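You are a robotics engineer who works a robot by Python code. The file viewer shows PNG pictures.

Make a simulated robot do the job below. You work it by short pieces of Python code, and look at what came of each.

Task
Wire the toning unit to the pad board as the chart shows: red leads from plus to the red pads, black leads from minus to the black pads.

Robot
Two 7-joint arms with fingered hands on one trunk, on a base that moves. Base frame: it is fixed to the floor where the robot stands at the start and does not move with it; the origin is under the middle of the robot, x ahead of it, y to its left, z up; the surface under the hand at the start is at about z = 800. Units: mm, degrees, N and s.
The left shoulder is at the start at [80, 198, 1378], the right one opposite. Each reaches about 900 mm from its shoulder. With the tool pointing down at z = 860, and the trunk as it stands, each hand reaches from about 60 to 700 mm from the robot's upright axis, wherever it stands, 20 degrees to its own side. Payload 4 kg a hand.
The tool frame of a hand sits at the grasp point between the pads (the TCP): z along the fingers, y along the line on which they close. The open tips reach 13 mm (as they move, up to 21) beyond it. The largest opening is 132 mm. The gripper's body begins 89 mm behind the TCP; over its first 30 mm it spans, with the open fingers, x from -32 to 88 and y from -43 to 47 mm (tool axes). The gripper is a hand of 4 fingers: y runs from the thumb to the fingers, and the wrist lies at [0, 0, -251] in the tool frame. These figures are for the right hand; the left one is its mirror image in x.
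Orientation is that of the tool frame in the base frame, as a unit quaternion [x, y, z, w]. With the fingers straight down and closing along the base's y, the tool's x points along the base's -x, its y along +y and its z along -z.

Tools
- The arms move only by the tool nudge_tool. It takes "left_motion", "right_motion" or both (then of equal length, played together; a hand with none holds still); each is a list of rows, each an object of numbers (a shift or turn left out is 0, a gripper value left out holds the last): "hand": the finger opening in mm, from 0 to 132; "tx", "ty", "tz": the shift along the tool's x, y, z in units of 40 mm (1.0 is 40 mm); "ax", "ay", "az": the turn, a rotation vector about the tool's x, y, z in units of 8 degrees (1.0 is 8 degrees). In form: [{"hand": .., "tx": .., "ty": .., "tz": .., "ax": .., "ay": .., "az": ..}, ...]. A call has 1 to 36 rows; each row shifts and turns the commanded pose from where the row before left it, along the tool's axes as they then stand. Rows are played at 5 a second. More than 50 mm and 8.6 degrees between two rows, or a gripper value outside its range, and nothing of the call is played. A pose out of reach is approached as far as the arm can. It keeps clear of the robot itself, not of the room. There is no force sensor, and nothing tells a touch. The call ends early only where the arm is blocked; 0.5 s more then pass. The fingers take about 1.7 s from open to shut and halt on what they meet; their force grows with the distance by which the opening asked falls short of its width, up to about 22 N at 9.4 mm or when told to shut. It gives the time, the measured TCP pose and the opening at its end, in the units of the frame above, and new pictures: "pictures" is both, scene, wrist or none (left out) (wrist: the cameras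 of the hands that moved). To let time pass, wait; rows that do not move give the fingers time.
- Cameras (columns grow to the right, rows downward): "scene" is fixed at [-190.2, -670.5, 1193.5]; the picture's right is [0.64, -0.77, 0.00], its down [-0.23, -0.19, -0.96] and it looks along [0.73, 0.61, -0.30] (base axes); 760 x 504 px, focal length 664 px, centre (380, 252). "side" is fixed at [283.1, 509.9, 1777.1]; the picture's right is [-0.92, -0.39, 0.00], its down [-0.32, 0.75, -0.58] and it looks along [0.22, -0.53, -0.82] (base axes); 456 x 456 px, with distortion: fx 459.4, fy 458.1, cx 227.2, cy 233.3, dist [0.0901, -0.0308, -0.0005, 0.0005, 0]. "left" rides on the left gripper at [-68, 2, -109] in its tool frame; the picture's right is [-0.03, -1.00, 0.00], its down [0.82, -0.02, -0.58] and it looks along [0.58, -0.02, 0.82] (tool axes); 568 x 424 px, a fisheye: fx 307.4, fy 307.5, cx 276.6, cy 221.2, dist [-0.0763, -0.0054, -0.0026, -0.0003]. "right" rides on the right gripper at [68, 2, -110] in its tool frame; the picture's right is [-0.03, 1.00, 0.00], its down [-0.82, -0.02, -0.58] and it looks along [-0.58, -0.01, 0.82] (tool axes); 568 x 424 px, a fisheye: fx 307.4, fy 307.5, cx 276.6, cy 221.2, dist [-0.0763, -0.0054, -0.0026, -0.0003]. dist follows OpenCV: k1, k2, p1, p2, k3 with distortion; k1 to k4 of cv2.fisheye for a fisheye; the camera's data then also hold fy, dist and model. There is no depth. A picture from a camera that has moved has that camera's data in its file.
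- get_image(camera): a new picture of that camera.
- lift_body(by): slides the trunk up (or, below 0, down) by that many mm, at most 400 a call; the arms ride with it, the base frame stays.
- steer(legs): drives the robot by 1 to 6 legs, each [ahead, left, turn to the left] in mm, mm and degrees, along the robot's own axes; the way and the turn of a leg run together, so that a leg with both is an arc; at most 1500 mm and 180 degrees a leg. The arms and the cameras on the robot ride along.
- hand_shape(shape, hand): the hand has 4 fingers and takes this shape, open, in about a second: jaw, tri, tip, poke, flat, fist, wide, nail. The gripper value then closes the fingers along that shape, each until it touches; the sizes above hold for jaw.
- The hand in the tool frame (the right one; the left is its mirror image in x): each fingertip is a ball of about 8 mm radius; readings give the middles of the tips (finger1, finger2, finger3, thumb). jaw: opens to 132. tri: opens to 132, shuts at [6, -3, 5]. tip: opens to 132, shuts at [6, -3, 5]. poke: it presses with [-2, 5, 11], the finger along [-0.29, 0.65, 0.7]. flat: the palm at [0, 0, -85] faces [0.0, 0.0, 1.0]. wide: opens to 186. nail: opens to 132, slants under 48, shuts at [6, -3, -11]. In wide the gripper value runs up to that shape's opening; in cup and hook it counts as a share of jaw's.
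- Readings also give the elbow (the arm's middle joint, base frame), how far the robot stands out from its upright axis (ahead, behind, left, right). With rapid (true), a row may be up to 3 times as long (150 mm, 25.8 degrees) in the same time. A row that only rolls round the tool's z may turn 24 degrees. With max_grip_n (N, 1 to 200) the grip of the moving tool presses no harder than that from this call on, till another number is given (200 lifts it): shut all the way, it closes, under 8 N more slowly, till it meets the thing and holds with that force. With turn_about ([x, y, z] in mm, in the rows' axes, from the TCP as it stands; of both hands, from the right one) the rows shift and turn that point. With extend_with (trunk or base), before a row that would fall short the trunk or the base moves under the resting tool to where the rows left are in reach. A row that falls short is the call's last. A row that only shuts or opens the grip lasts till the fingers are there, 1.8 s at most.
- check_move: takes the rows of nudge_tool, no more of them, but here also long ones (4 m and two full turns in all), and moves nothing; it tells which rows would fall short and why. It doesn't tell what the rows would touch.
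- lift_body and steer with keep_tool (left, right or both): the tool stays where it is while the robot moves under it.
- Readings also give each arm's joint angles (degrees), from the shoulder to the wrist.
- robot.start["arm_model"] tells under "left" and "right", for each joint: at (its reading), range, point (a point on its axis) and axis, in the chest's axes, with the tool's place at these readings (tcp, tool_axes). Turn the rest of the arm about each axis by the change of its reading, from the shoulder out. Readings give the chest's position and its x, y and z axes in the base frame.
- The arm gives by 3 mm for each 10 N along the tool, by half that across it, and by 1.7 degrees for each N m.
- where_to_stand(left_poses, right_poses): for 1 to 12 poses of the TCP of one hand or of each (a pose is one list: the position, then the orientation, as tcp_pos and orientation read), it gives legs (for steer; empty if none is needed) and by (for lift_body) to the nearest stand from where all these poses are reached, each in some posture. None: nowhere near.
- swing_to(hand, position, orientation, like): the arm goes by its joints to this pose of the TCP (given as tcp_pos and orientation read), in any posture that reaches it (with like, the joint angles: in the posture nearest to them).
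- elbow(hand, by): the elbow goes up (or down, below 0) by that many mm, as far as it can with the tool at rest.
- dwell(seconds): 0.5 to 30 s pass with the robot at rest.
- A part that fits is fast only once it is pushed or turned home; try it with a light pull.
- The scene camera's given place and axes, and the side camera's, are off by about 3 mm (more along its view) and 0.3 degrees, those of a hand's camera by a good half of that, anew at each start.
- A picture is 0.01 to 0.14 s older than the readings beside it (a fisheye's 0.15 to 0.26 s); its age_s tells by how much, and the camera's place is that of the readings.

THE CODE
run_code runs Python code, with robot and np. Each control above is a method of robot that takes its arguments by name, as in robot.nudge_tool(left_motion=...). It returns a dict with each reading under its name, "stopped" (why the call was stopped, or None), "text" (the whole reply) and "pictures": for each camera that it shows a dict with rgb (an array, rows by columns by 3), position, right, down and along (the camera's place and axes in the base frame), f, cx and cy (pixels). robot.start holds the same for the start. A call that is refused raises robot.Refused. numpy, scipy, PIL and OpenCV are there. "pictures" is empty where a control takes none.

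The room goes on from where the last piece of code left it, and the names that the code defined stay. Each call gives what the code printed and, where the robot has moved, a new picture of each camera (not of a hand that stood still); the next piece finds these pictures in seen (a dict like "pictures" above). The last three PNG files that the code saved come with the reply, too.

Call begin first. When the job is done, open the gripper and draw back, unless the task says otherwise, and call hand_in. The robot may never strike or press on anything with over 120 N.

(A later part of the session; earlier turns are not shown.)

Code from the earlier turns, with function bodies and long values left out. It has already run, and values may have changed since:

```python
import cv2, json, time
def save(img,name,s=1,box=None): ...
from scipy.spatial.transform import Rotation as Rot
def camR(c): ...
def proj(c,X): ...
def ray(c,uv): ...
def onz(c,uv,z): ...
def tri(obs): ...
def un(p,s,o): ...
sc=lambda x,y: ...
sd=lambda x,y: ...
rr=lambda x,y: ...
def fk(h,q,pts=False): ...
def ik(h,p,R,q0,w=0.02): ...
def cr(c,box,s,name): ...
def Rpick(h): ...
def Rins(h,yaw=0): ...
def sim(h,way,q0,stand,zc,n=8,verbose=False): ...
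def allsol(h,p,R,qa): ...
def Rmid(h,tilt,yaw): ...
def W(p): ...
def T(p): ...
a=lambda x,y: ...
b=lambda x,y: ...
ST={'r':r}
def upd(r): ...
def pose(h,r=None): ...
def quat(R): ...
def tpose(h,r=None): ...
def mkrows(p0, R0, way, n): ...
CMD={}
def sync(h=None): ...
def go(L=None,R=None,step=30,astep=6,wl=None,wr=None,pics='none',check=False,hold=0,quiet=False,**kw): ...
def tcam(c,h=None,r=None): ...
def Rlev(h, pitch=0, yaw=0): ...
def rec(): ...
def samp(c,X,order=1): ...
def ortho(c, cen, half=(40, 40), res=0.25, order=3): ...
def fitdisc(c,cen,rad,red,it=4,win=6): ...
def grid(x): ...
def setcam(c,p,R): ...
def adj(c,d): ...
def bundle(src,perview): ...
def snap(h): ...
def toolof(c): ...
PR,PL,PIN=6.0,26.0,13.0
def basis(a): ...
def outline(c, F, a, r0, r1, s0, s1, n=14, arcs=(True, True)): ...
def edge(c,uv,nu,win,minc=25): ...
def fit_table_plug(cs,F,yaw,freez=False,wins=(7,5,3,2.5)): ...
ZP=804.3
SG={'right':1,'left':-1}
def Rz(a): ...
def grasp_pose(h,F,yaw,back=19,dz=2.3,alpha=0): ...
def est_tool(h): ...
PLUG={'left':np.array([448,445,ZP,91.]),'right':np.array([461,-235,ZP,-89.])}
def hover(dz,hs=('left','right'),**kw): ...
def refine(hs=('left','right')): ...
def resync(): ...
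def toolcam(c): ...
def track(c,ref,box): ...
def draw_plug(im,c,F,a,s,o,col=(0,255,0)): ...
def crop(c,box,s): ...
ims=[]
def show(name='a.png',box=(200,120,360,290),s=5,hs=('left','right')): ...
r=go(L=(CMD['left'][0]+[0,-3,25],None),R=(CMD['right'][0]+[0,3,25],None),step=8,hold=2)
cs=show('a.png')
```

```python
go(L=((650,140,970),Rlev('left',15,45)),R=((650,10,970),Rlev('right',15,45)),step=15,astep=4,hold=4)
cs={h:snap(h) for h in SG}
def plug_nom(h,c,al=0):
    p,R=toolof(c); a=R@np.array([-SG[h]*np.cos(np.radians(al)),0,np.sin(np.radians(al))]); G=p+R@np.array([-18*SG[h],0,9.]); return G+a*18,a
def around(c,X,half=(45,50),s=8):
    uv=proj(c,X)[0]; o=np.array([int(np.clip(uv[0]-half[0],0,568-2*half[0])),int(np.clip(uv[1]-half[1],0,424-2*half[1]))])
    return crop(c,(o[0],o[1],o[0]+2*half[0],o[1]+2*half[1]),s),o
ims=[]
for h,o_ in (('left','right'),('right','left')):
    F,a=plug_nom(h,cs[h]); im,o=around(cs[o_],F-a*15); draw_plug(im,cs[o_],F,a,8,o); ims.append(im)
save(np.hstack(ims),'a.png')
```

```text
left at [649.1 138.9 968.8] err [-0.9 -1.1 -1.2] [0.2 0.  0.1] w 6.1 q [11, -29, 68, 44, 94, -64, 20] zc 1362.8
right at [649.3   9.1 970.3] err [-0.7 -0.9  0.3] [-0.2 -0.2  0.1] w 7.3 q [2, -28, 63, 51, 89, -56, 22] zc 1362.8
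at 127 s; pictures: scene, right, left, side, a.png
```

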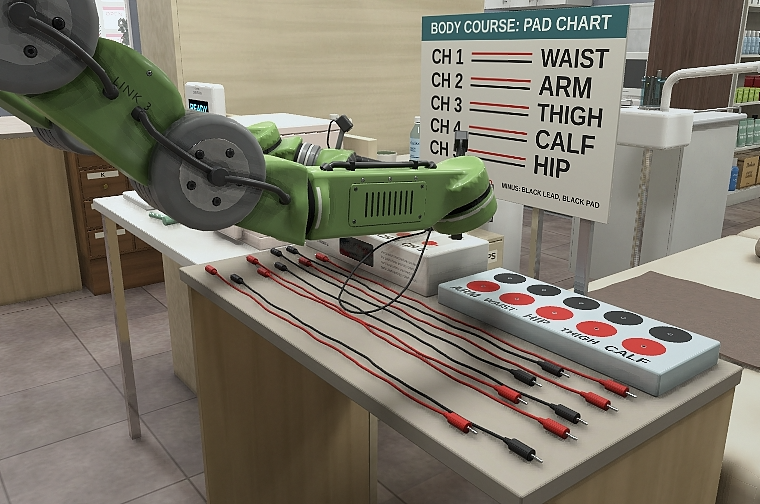

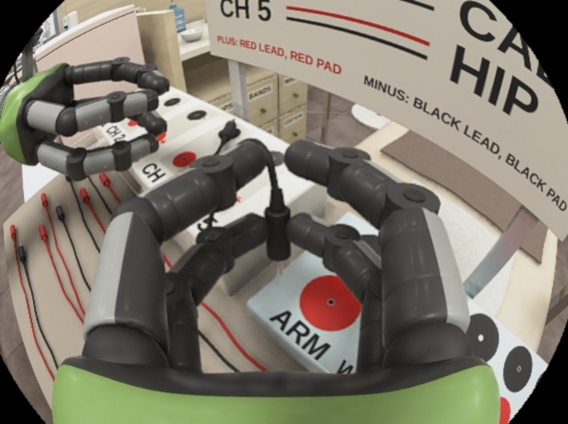

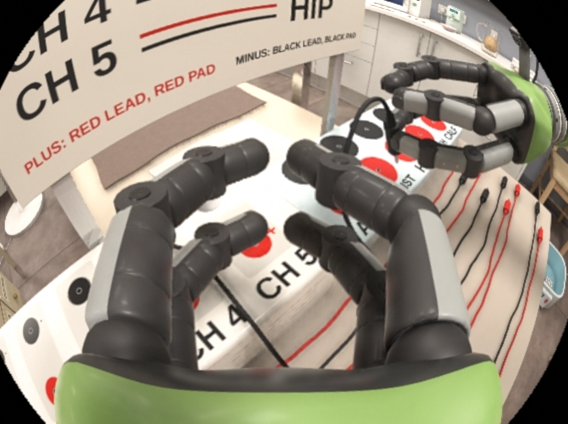

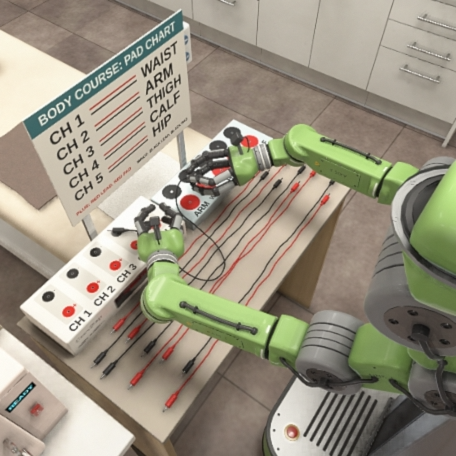

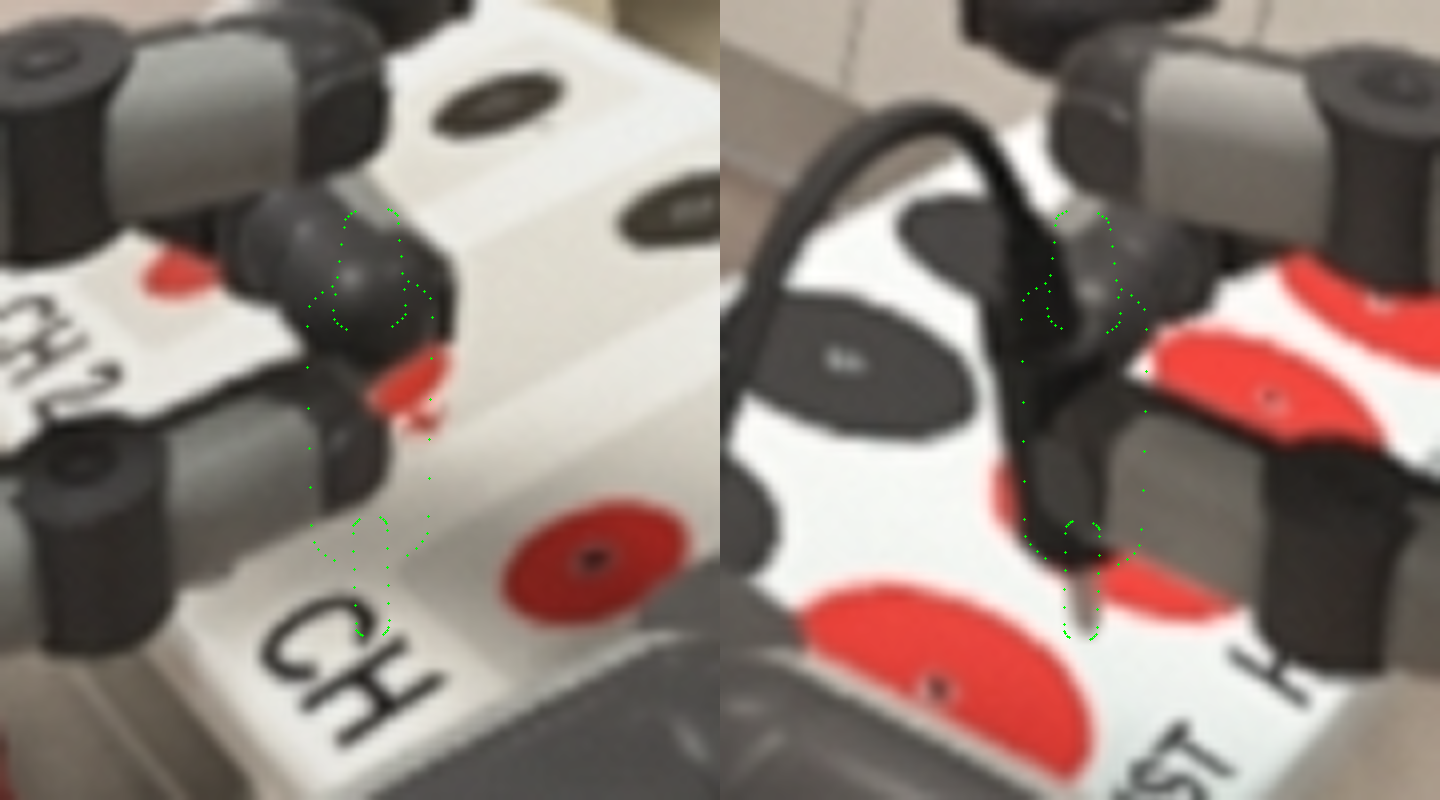

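```python
Rr=Rz(0)@Rpick('right')
go(L=[((600,250,970),Rlev('left',30,45)),((560,290,970),Rmid('left',35,15)),((540,300,950),Rpick('left'))],R=[((560,-110,880),Rlev('right',40,55)),((490,-170,845),Rmid('right',25,10)),((462,-190,822),Rr)],step=25,astep=6,hold=1)
cs=show('a.png')
```

```text
left at [539.7 300.8 950.8] err [-0.3  0.8  0.8] [ 0.1  0.1 -0.2] w 6.1 q [8, -21, 84, 40, 46, -129, 39] zc 1368.6
right at [ 462.9 -191.3  824.1] err [ 0.9 -1.3  2.1] [-0.1 -0.3  0.3] w 7.2 q [7, -36, 72, 53, 34, -107, 26] zc 1368.6
at 132 s; pictures: scene, right, left, side, a.png
```

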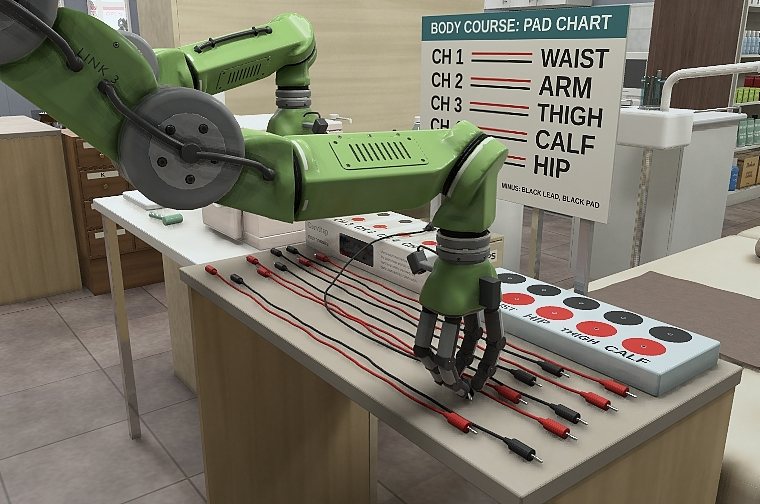

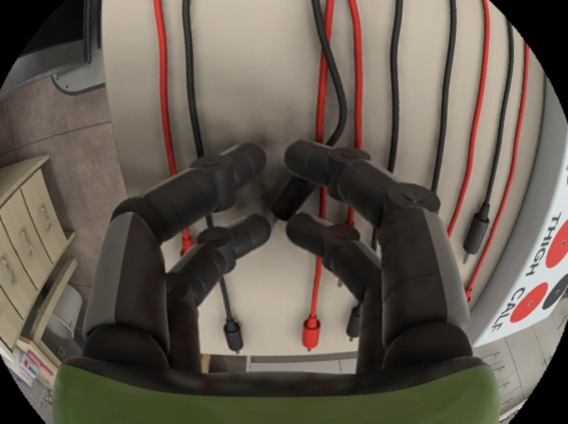

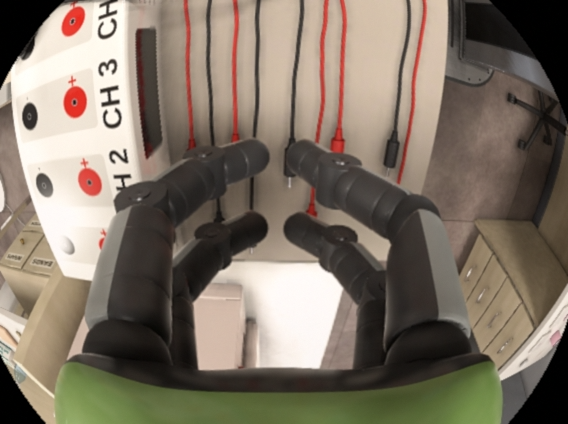

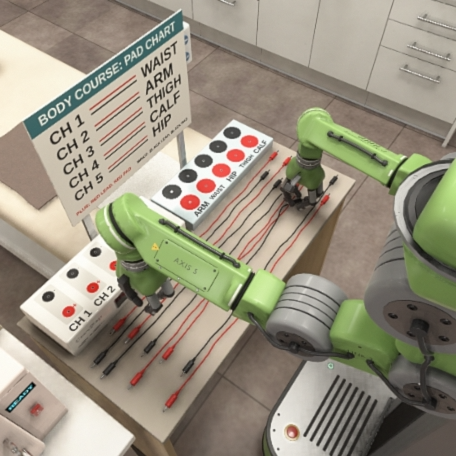

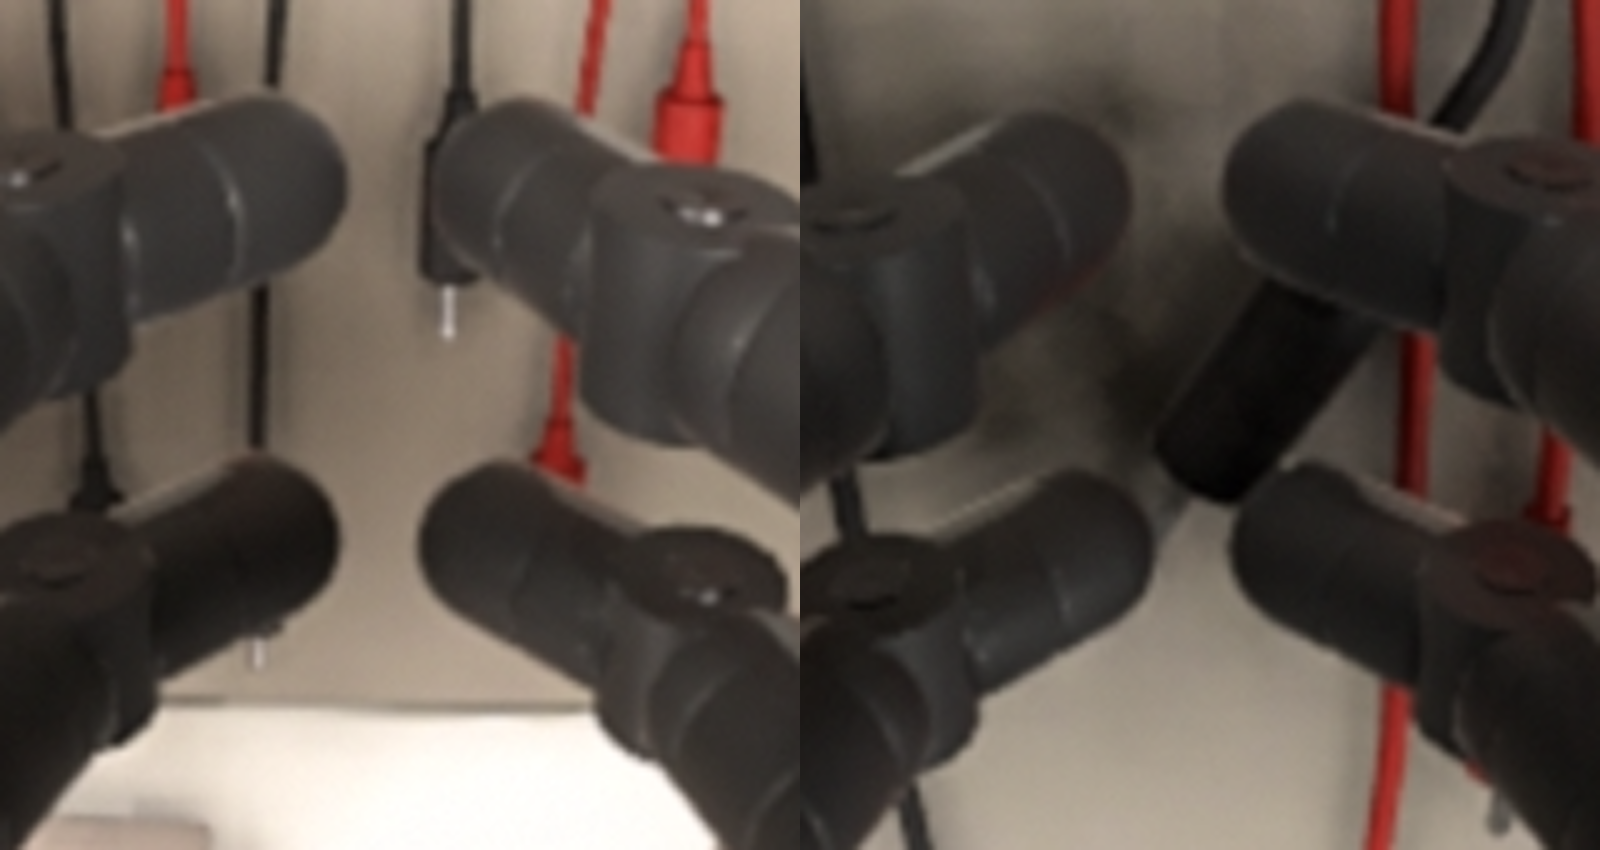

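```python
go(R=((462,-180,900),None),step=25)
r=upd(robot.hand_shape(shape='nail',hand='right'))
go(R=((462,-180,900),None),wr=22,hold=6)
cR=snap('right')
save(ortho(cR,(490,-170,806),(90,110),.25),'b.png')
go(L=[((520,230,930),Rmid('left',35,0)),((500,100,930),Rmid('left',60,5))],R=((500,-30,930),None),step=25,astep=6,hold=1)
c=snap('left'); p,R=tpose('right'); im,o=around(c,p+R@np.array([0,0,-30]),(110,90),6); save(im,'a.png')
print(ST['r']['right_fingertips'])
```

```text
right at [ 461.6 -181.7  900.6] err [-0.4 -1.7  0.6] [-0.1 -0.3  0.3] w 7.3 q [6, -44, 85, 56, 41, -121, 35] zc 1368.6
right at [ 461.9 -181.8  900.3] err [-0.1 -1.8  0.3] [ 0.  -0.3  0.2] w 22.5 q [6, -43, 85, 56, 41, -121, 35] zc 1368.6
left at [500.2 100.4 930.4] err [0.2 0.4 0.4] [ 0.2 -0.4 -0. ] w 6.1 q [11, -33, 82, 33, 95, -111, 25] zc 1363.0
right at [498.4 -30.  930.9] err [-1.6 -0.   0.9] [ 0.  -0.3  0.2] w 22.5 q [-18, -30, 88, 43, 44, -126, 62] zc 1363.0
[[18.6, 18.7, -10.4], [-18.2, 19.3, -11.2], [-18.2, -18.6, -11.2], [18.2, -19.5, -11.9]]
at 141 s; pictures: scene, right, left, side, b.png, a.png
```

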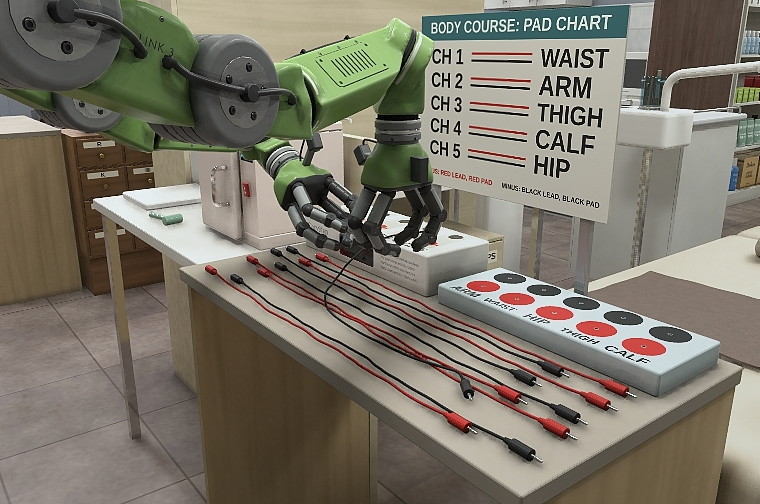

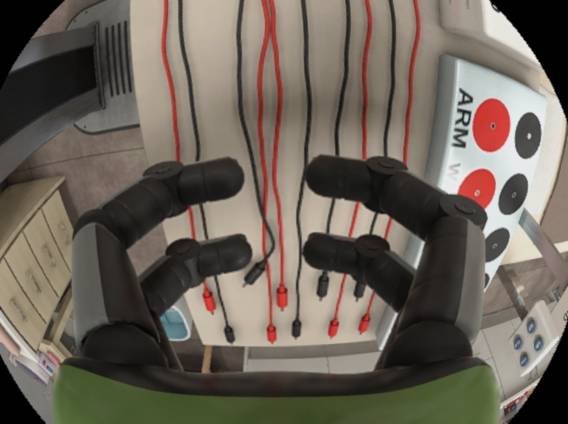

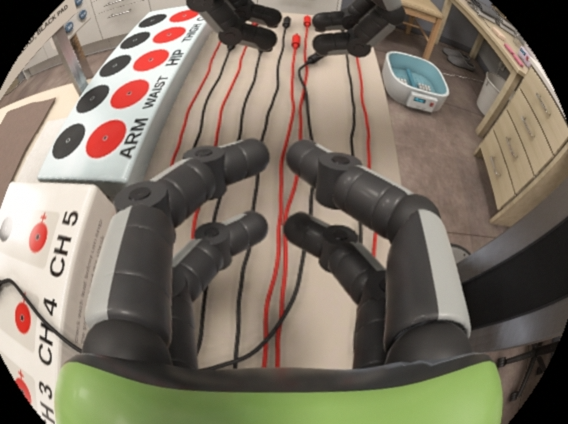

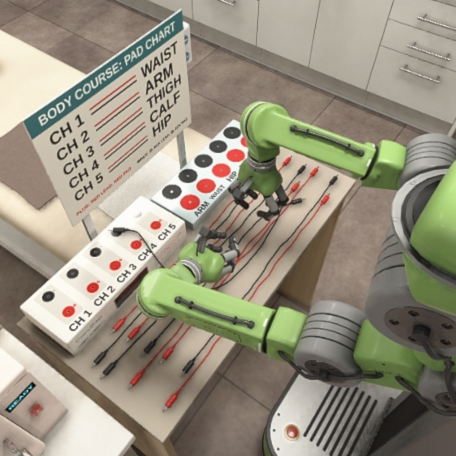

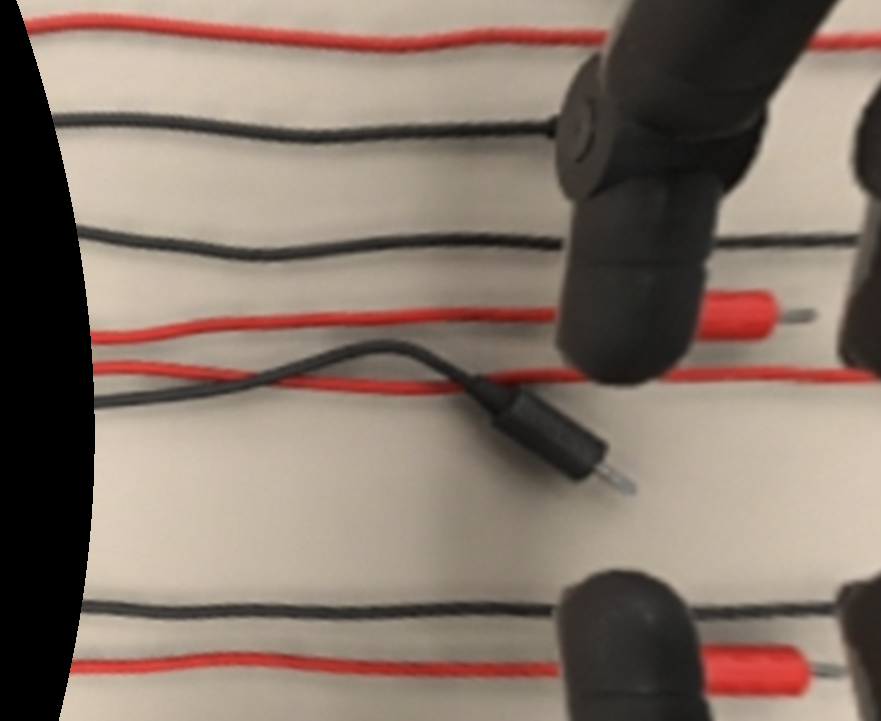

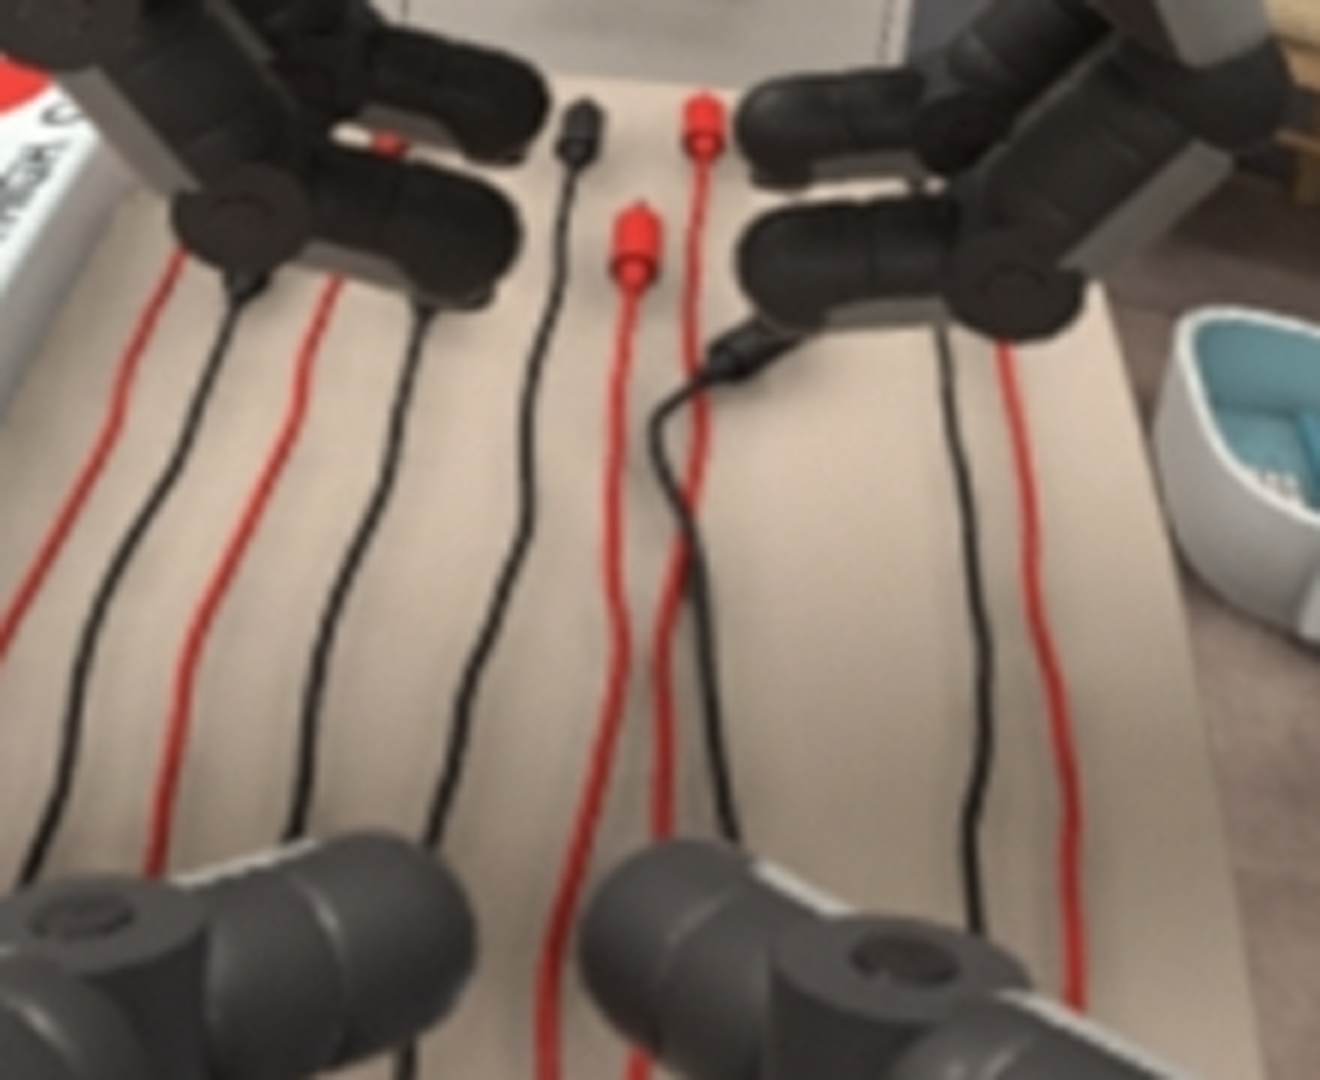

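```python
go(R=((480,-180,930),None),L=[((520,230,930),Rmid('left',35,0)),((503,380,900),Rpick('left'))],step=25)
r=upd(robot.hand_shape(shape='nail',hand='left'))
go(L=((503,397,860),None),wl=22,hold=6)
c=snap('left'); x,e=fit_table_plug([c],(502.6,428.4,ZP),90); p,R=toolof(c); print(x,e,p-CMD['left'][0])
x[:2]-=(p-CMD['left'][0])[:2]
gp=np.array([x[0],x[1]-12-18,0])
for z in [815,805,802,800,798,796]:
    r=go(L=(gp+[0,0,z],Rz(x[3]-90)@Rpick('left')),step=10,hold=1,quiet=True); c=snap('left'); print(z,toolof(c)[0],r['left_fingertips'])
    if toolof(c)[0][2]-z>2.2: break
cs=show('a.png',box=(160,120,400,320),hs=('left',))
```

```text
left at [502.2 380.7 900. ] err [-0.8  0.7  0. ] [ 0.  -0.3 -0.3] w 6.1 q [20, -26, 81, 43, 41, -121, 21] zc 1365.4
right at [ 477.5 -181.6  930.5] err [-2.5 -1.6  0.5] [ 0.  -0.3  0.2] w 22.5 q [5, -40, 88, 55, 46, -128, 40] zc 1365.4
left at [503.2 398.5 862.3] err [0.2 1.5 2.3] [ 0.1 -0.2 -0.1] w 28.1 q [22, -22, 73, 41, 37, -112, 14] zc 1370.2
[503.54 429.9  804.3   89.62] 0.40921521771340463 [0.85 1.78 2.59]
815 [503.33 398.93 817.82] [[-18.0, 19.3, -11.0], [17.9, 19.2, -10.6], [17.9, -19.5, -11.2], [-17.5, -19.3, -9.5]]
at 149 s; pictures: scene, right, left, side, a.png
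```

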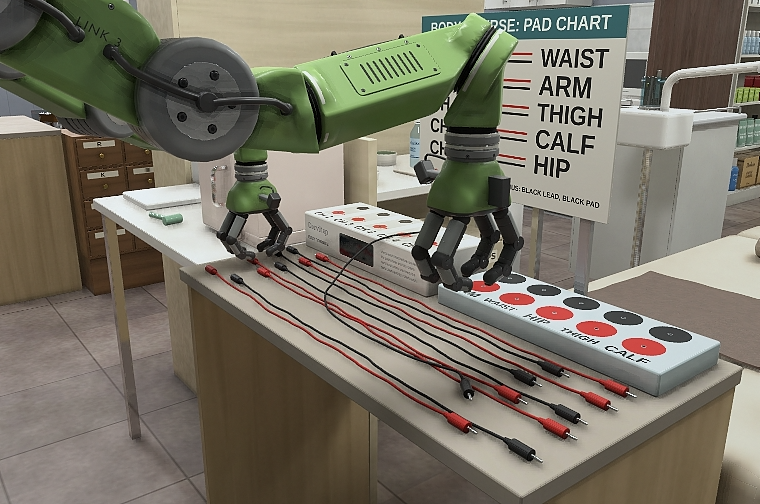

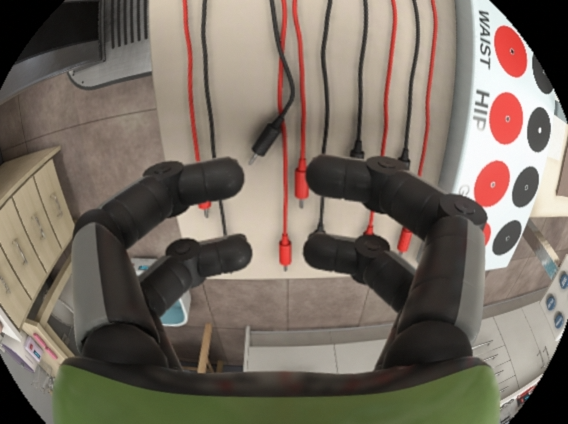

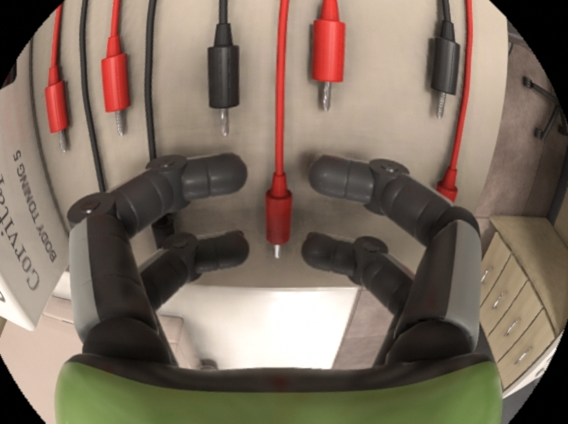

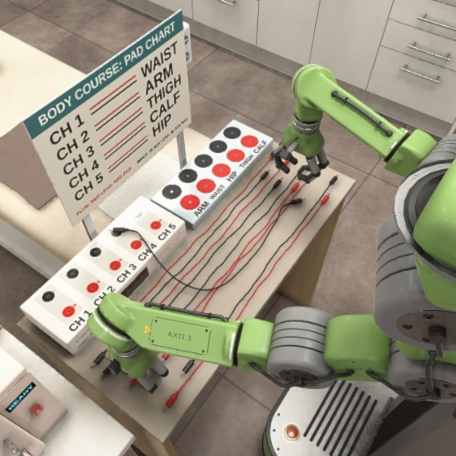

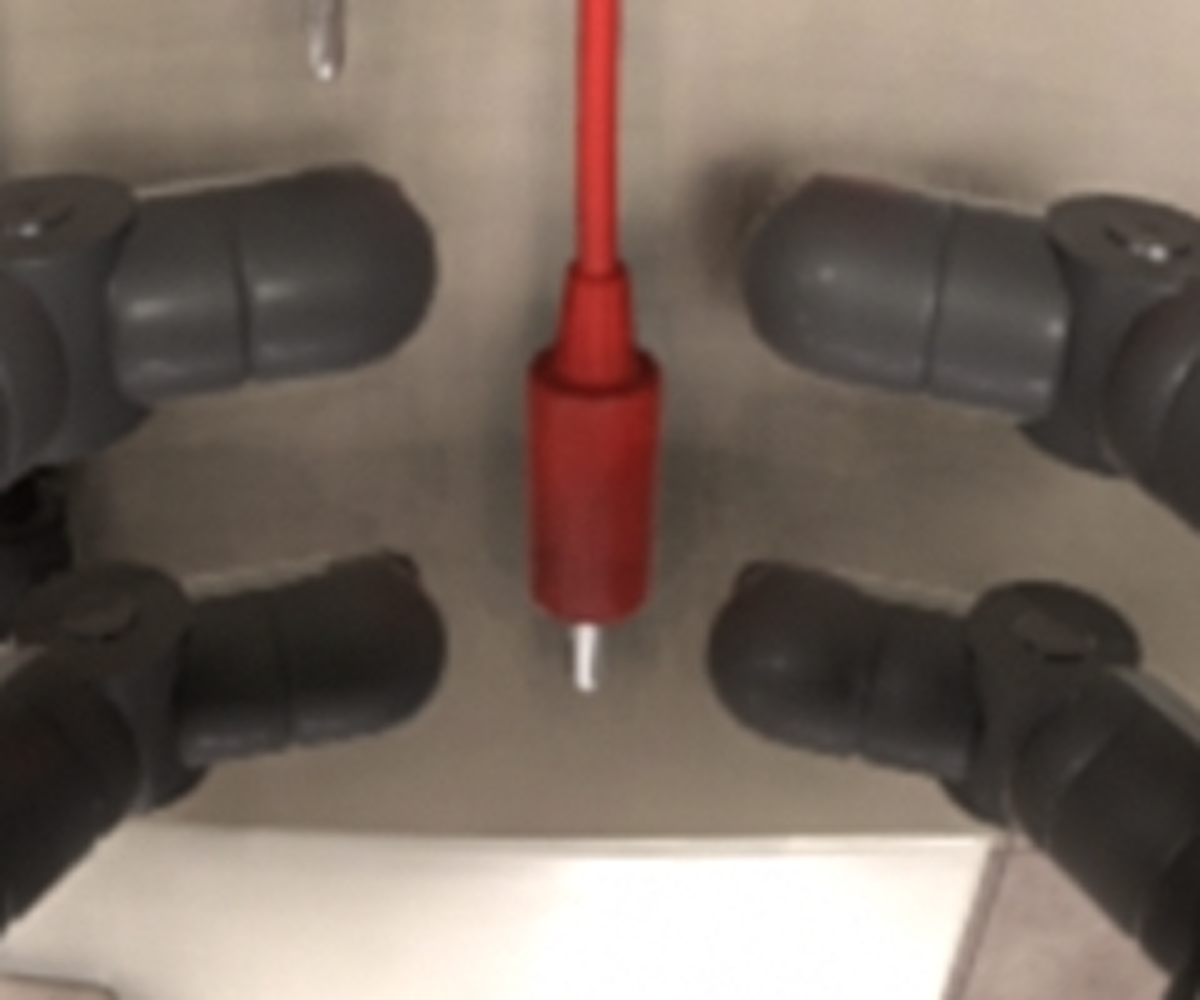

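```python
CMD['left']=(CMD['left'][0]+[0,0,2.6],CMD['left'][1])
for z in [805,802,800,798,796,794]:
    r=go(L=(gp+[0,0,z],None),step=10,hold=1,quiet=True); c=snap('left'); print(z,toolof(c)[0],r['left_fingertips'])
    if toolof(c)[0][2]-z>2.2: break
ims=[crop(snap('left'),(220,150,340,310),4)]
r=go(L=(None,None),wl=0,hold=10,max_grip_n=5); print(r['left_fingertips'],r['t'])
ims.append(crop(snap('left'),(220,150,340,310),4))
r=go(L=(CMD['left'][0]+[0,-2,13],None),step=7,hold=1); print(r['left_fingertips'],r['t'])
ims.append(crop(snap('left'),(220,150,340,310),4))
for i in range(3):
    r=upd(robot.dwell(seconds=6)); print(r['left_fingertips'],r['left_width'],r['t']); ims.append(crop(snap('left'),(220,150,340,310),4))
save(np.vstack([np.hstack(ims[:3]),np.hstack(ims[3:])]),'a.png')
```

```text
805 [502.54 399.99 803.78] [[-18.0, 19.3, -11.0], [17.9, 19.2, -10.6], [17.9, -19.5, -11.2], [-17.5, -19.3, -9.5]]
802 [503.76 398.98 800.99] [[-18.0, 19.3, -11.0], [17.9, 19.2, -10.6], [17.9, -19.5, -11.2], [-17.5, -19.3, -9.5]]
800 [502.96 398.82 798.25] [[-18.0, 19.3, -11.0], [17.9, 19.2, -10.6], [17.9, -19.5, -11.2], [-17.5, -19.3, -9.5]]
798 [502.24 399.33 797.47] [[-18.0, 19.3, -11.0], [17.9, 19.2, -10.6], [17.9, -19.5, -11.2], [-18.1, -19.0, -10.9]]
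796 [502.31 399.37 797.16] [[-18.0, 19.3, -11.0], [17.9, 19.2, -10.6], [17.9, -19.5, -11.2], [-18.1, -19.0, -10.9]]
794 [502.32 399.35 796.98] [[-18.0, 19.3, -11.0], [17.9, 19.2, -10.6], [17.9, -19.5, -11.2], [-18.1, -19.0, -10.9]]
left at [504.6 398.  797.1] err [ 1.9 -0.2  3.1] [-0.  -0.4 -0.2] w 4.6 q [22, -15, 62, 37, 31, -100, 8] zc 1370.5
[[-17.9, 7.1, -11.5], [18.0, 12.7, -11.8], [17.1, -11.1, -11.2], [-18.4, -7.6, -12.4]] 155.4
left at [501.7 397.  806.6] err [-1.   0.9 -0.4] [ 0.  -0.2 -0.2] w 4.1 q [22, -17, 64, 38, 32, -102, 9] zc 1370.5
[[-17.9, 7.1, -11.5], [18.0, 12.7, -11.8], [17.1, -11.1, -11.2], [-17.1, -8.6, -11.3]] 156.2
[[-17.9, 7.1, -11.5], [18.0, 12.7, -11.8], [17.1, -11.1, -11.2], [-17.1, -8.6, -11.3]] 4.1 162.2
[[-17.9, 7.1, -11.5], [18.0, 12.7, -11.8], [17.1, -11.1, -11.2], [-17.1, -8.6, -11.3]] 4.1 168.2
[[-17.9, 7.1, -11.5], [18.0, 12.7, -11.8], [17.1, -11.1, -11.2], [-17.1, -8.6, -11.3]] 4.1 174.2
at 174 s; pictures: scene, left, side, a.png
```

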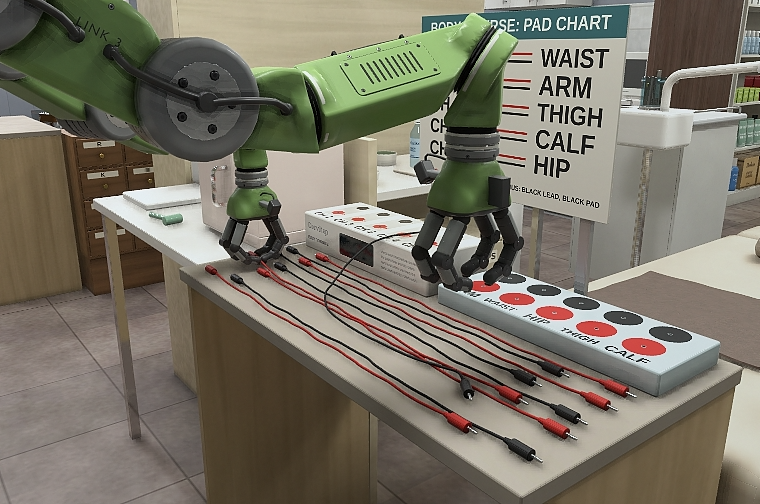

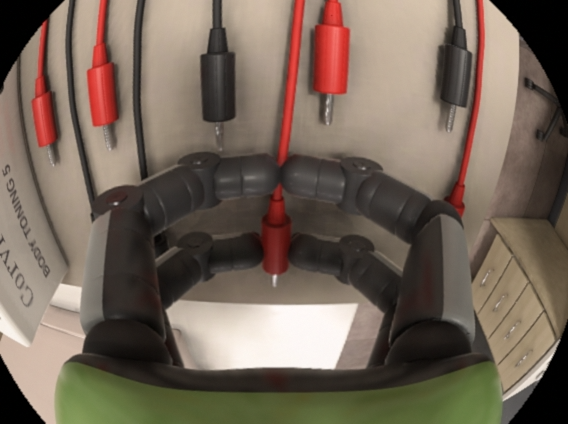

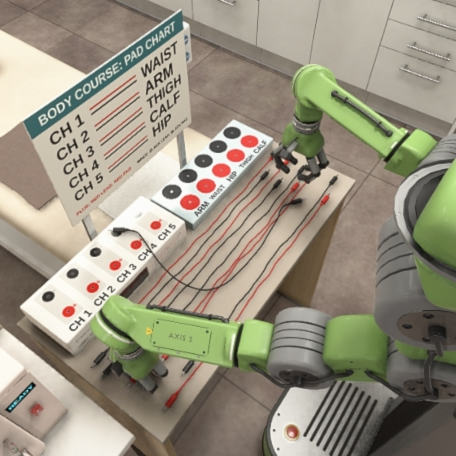

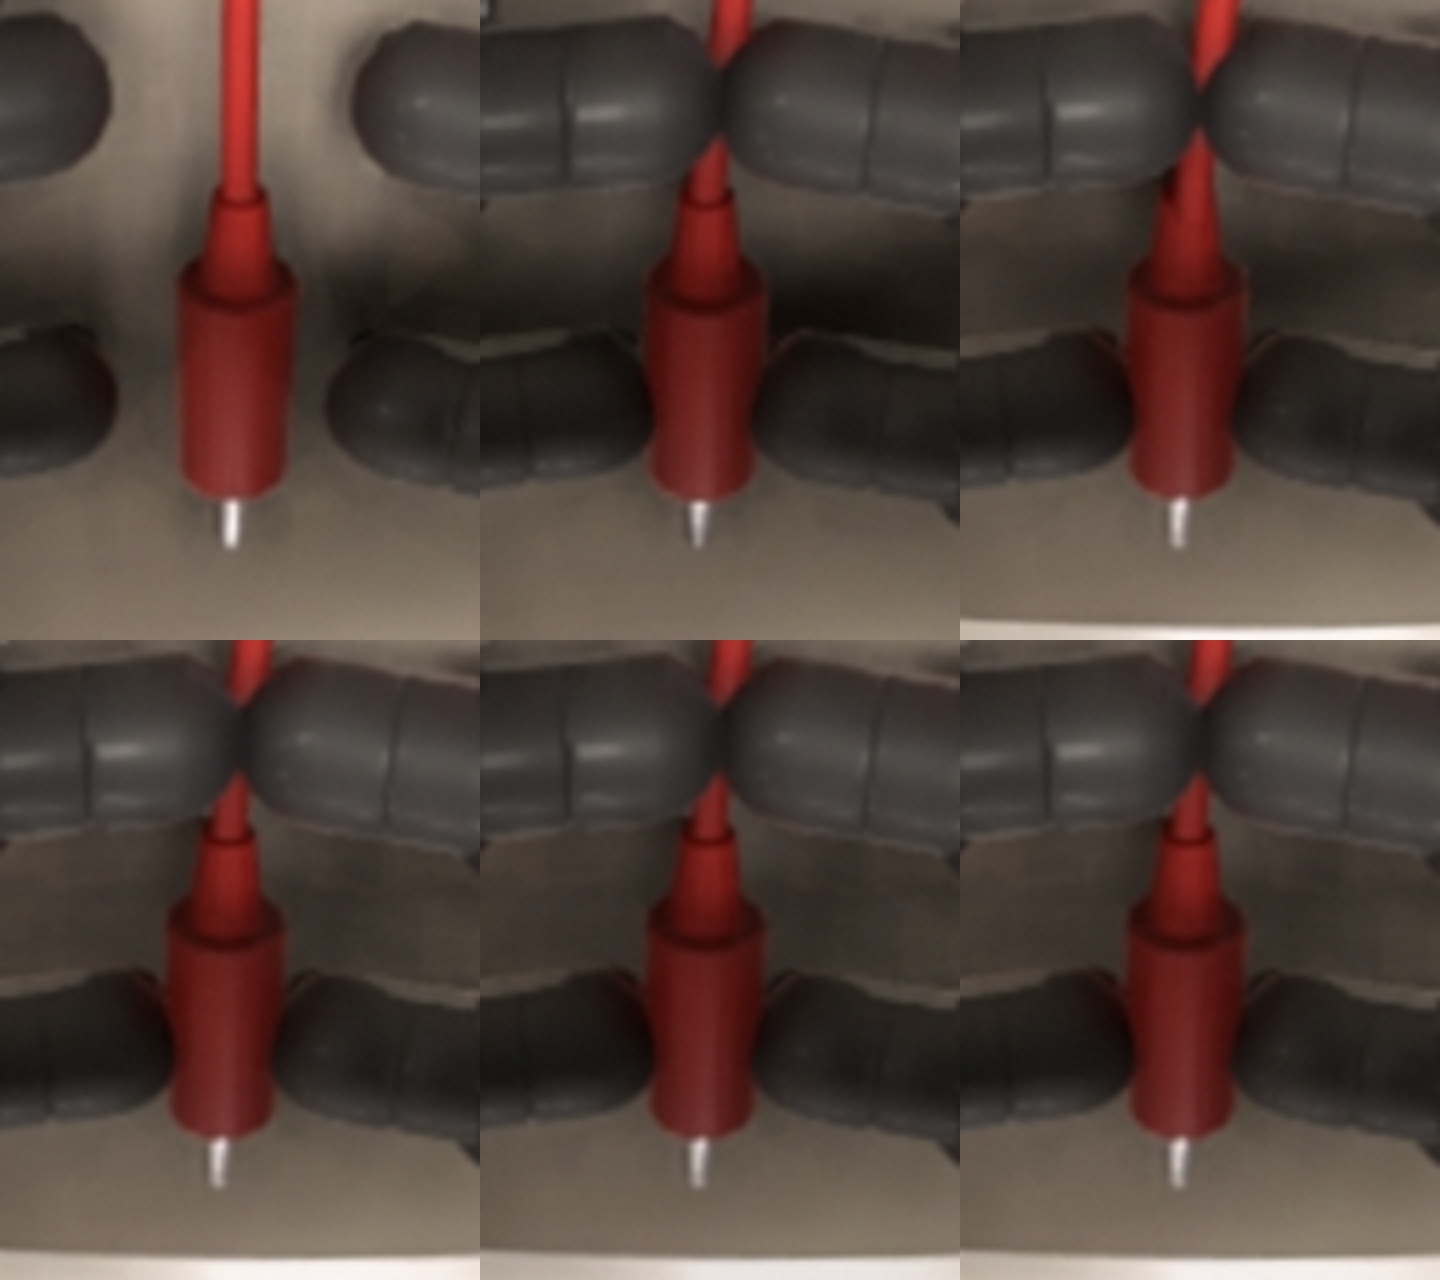

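```python
ims=[]
for f in [10,15,22]:
    r=go(L=(None,None),wl=0,hold=5,max_grip_n=f,quiet=True); print(f,r['left_fingertips'],r['left_width'],r['t'])
    ims.append(crop(snap('left'),(220,150,340,310),4))
    r=upd(robot.dwell(seconds=12)); print(f,r['left_fingertips'],r['left_width'],r['t']); ims.append(crop(snap('left'),(220,150,340,310),4))
save(np.vstack([np.hstack(ims[::2]),np.hstack(ims[1::2])]),'a.png')
```

```text
10 [[-17.9, 6.2, -10.5], [18.0, 12.7, -11.8], [17.1, -11.1, -11.2], [-17.1, -8.6, -11.3]] 3.6 175.4
10 [[-17.9, 6.2, -10.5], [18.0, 12.7, -11.8], [17.1, -11.1, -11.2], [-17.1, -8.6, -11.3]] 3.6 187.4
15 [[-17.6, 4.8, -11.0], [18.0, 12.7, -11.8], [17.5, -11.4, -11.1], [-19.0, -7.2, -11.3]] 2.4 188.7
15 [[-17.6, 4.8, -11.0], [18.0, 12.7, -11.8], [17.5, -11.4, -11.1], [-19.0, -7.2, -11.3]] 2.4 200.7
22 [[-18.7, 3.5, -11.7], [18.1, 10.8, -11.7], [17.5, -11.4, -11.1], [-19.6, -5.3, -12.3]] 0.2 202.0
22 [[-18.7, 3.5, -11.7], [18.1, 10.8, -11.7], [17.5, -11.4, -11.1], [-19.6, -5.3, -12.3]] 0.2 214.0
at 214 s; pictures: scene, left, side, a.png
```

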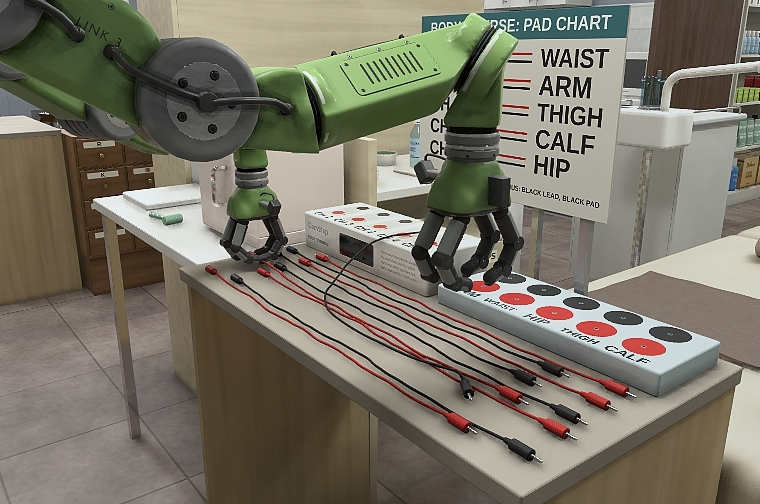

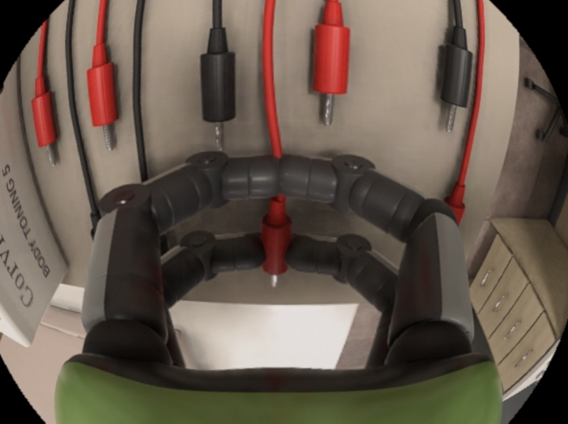

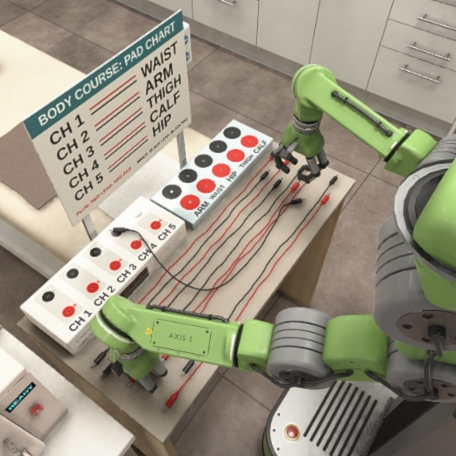

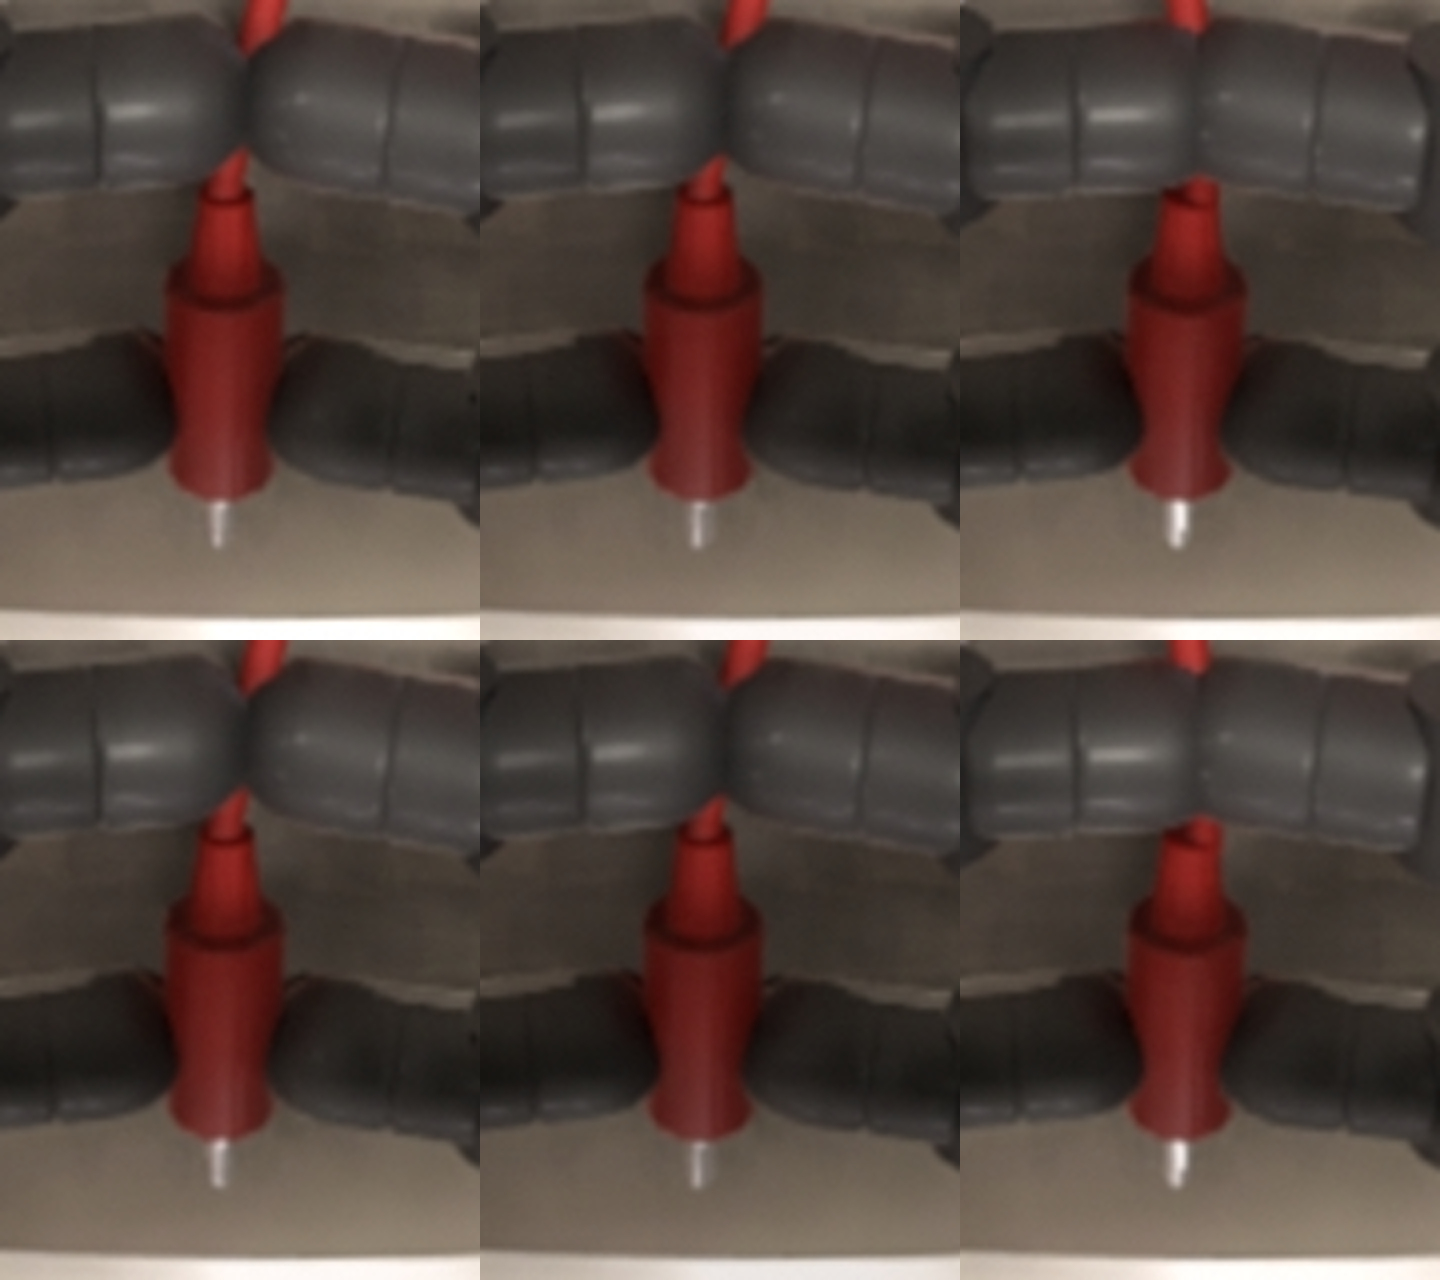

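```python
go(L=(None,None),wl=0,max_grip_n=12,hold=2,quiet=True)
def rebase(h):
    ps=[toolof(snap(h))[0],tpose(h)[0]]; d=ps[0]-CMD[h][0]; CMD[h]=(CMD[h][0]+d,CMD[h][1]); return d
go(R=[((570,-160,950),Rmid('right',35,15)),((640,-170,950),Rlev('right',30,40)),((750,-170,910),Rlev('right',0,20))],wr=12,step=20,astep=5,hold=2)
print(rebase('right'))
for z in [895,890,888,886,884,882,880]:
    r=go(R=((750,-170,z),None),step=5,hold=1,quiet=True); c=snap('right'); p,R=toolof(c); print(z,p,np.degrees(Rot.from_matrix(R@CMD['right'][1].T).as_rotvec()))
    if p[2]-z>2: break
c=snap('scene'); save(c['rgb'],'a.png',5,(450,200,700,380))
```

```text
right at [ 747.8 -169.7  911.3] err [-2.2  0.3  1.3] [-0.3  0.   0. ] w 10.7 q [16, 5, 26, 34, 133, -50, -26] zc 1365.1
[-0.85  0.33  1.13]
895 [ 750.06 -170.99  895.59] [-0.27 -0.01  0.02]
890 [ 750.08 -169.51  890.27] [-0.32 -0.02 -0.01]
888 [ 750.82 -171.02  888.72] [-0.33 -0.02 -0.08]
886 [ 750.31 -170.82  886.  ] [-0.29 -0.   -0.04]
884 [ 750.36 -171.2   884.14] [-0.28 -0.02 -0.06]
882 [ 750.6  -171.34  882.32] [-0.25  0.04 -0.  ]
880 [ 751.21 -171.02  879.4 ] [-0.22  0.03 -0.06]
at 226 s; pictures: scene, right, side, a.png
```

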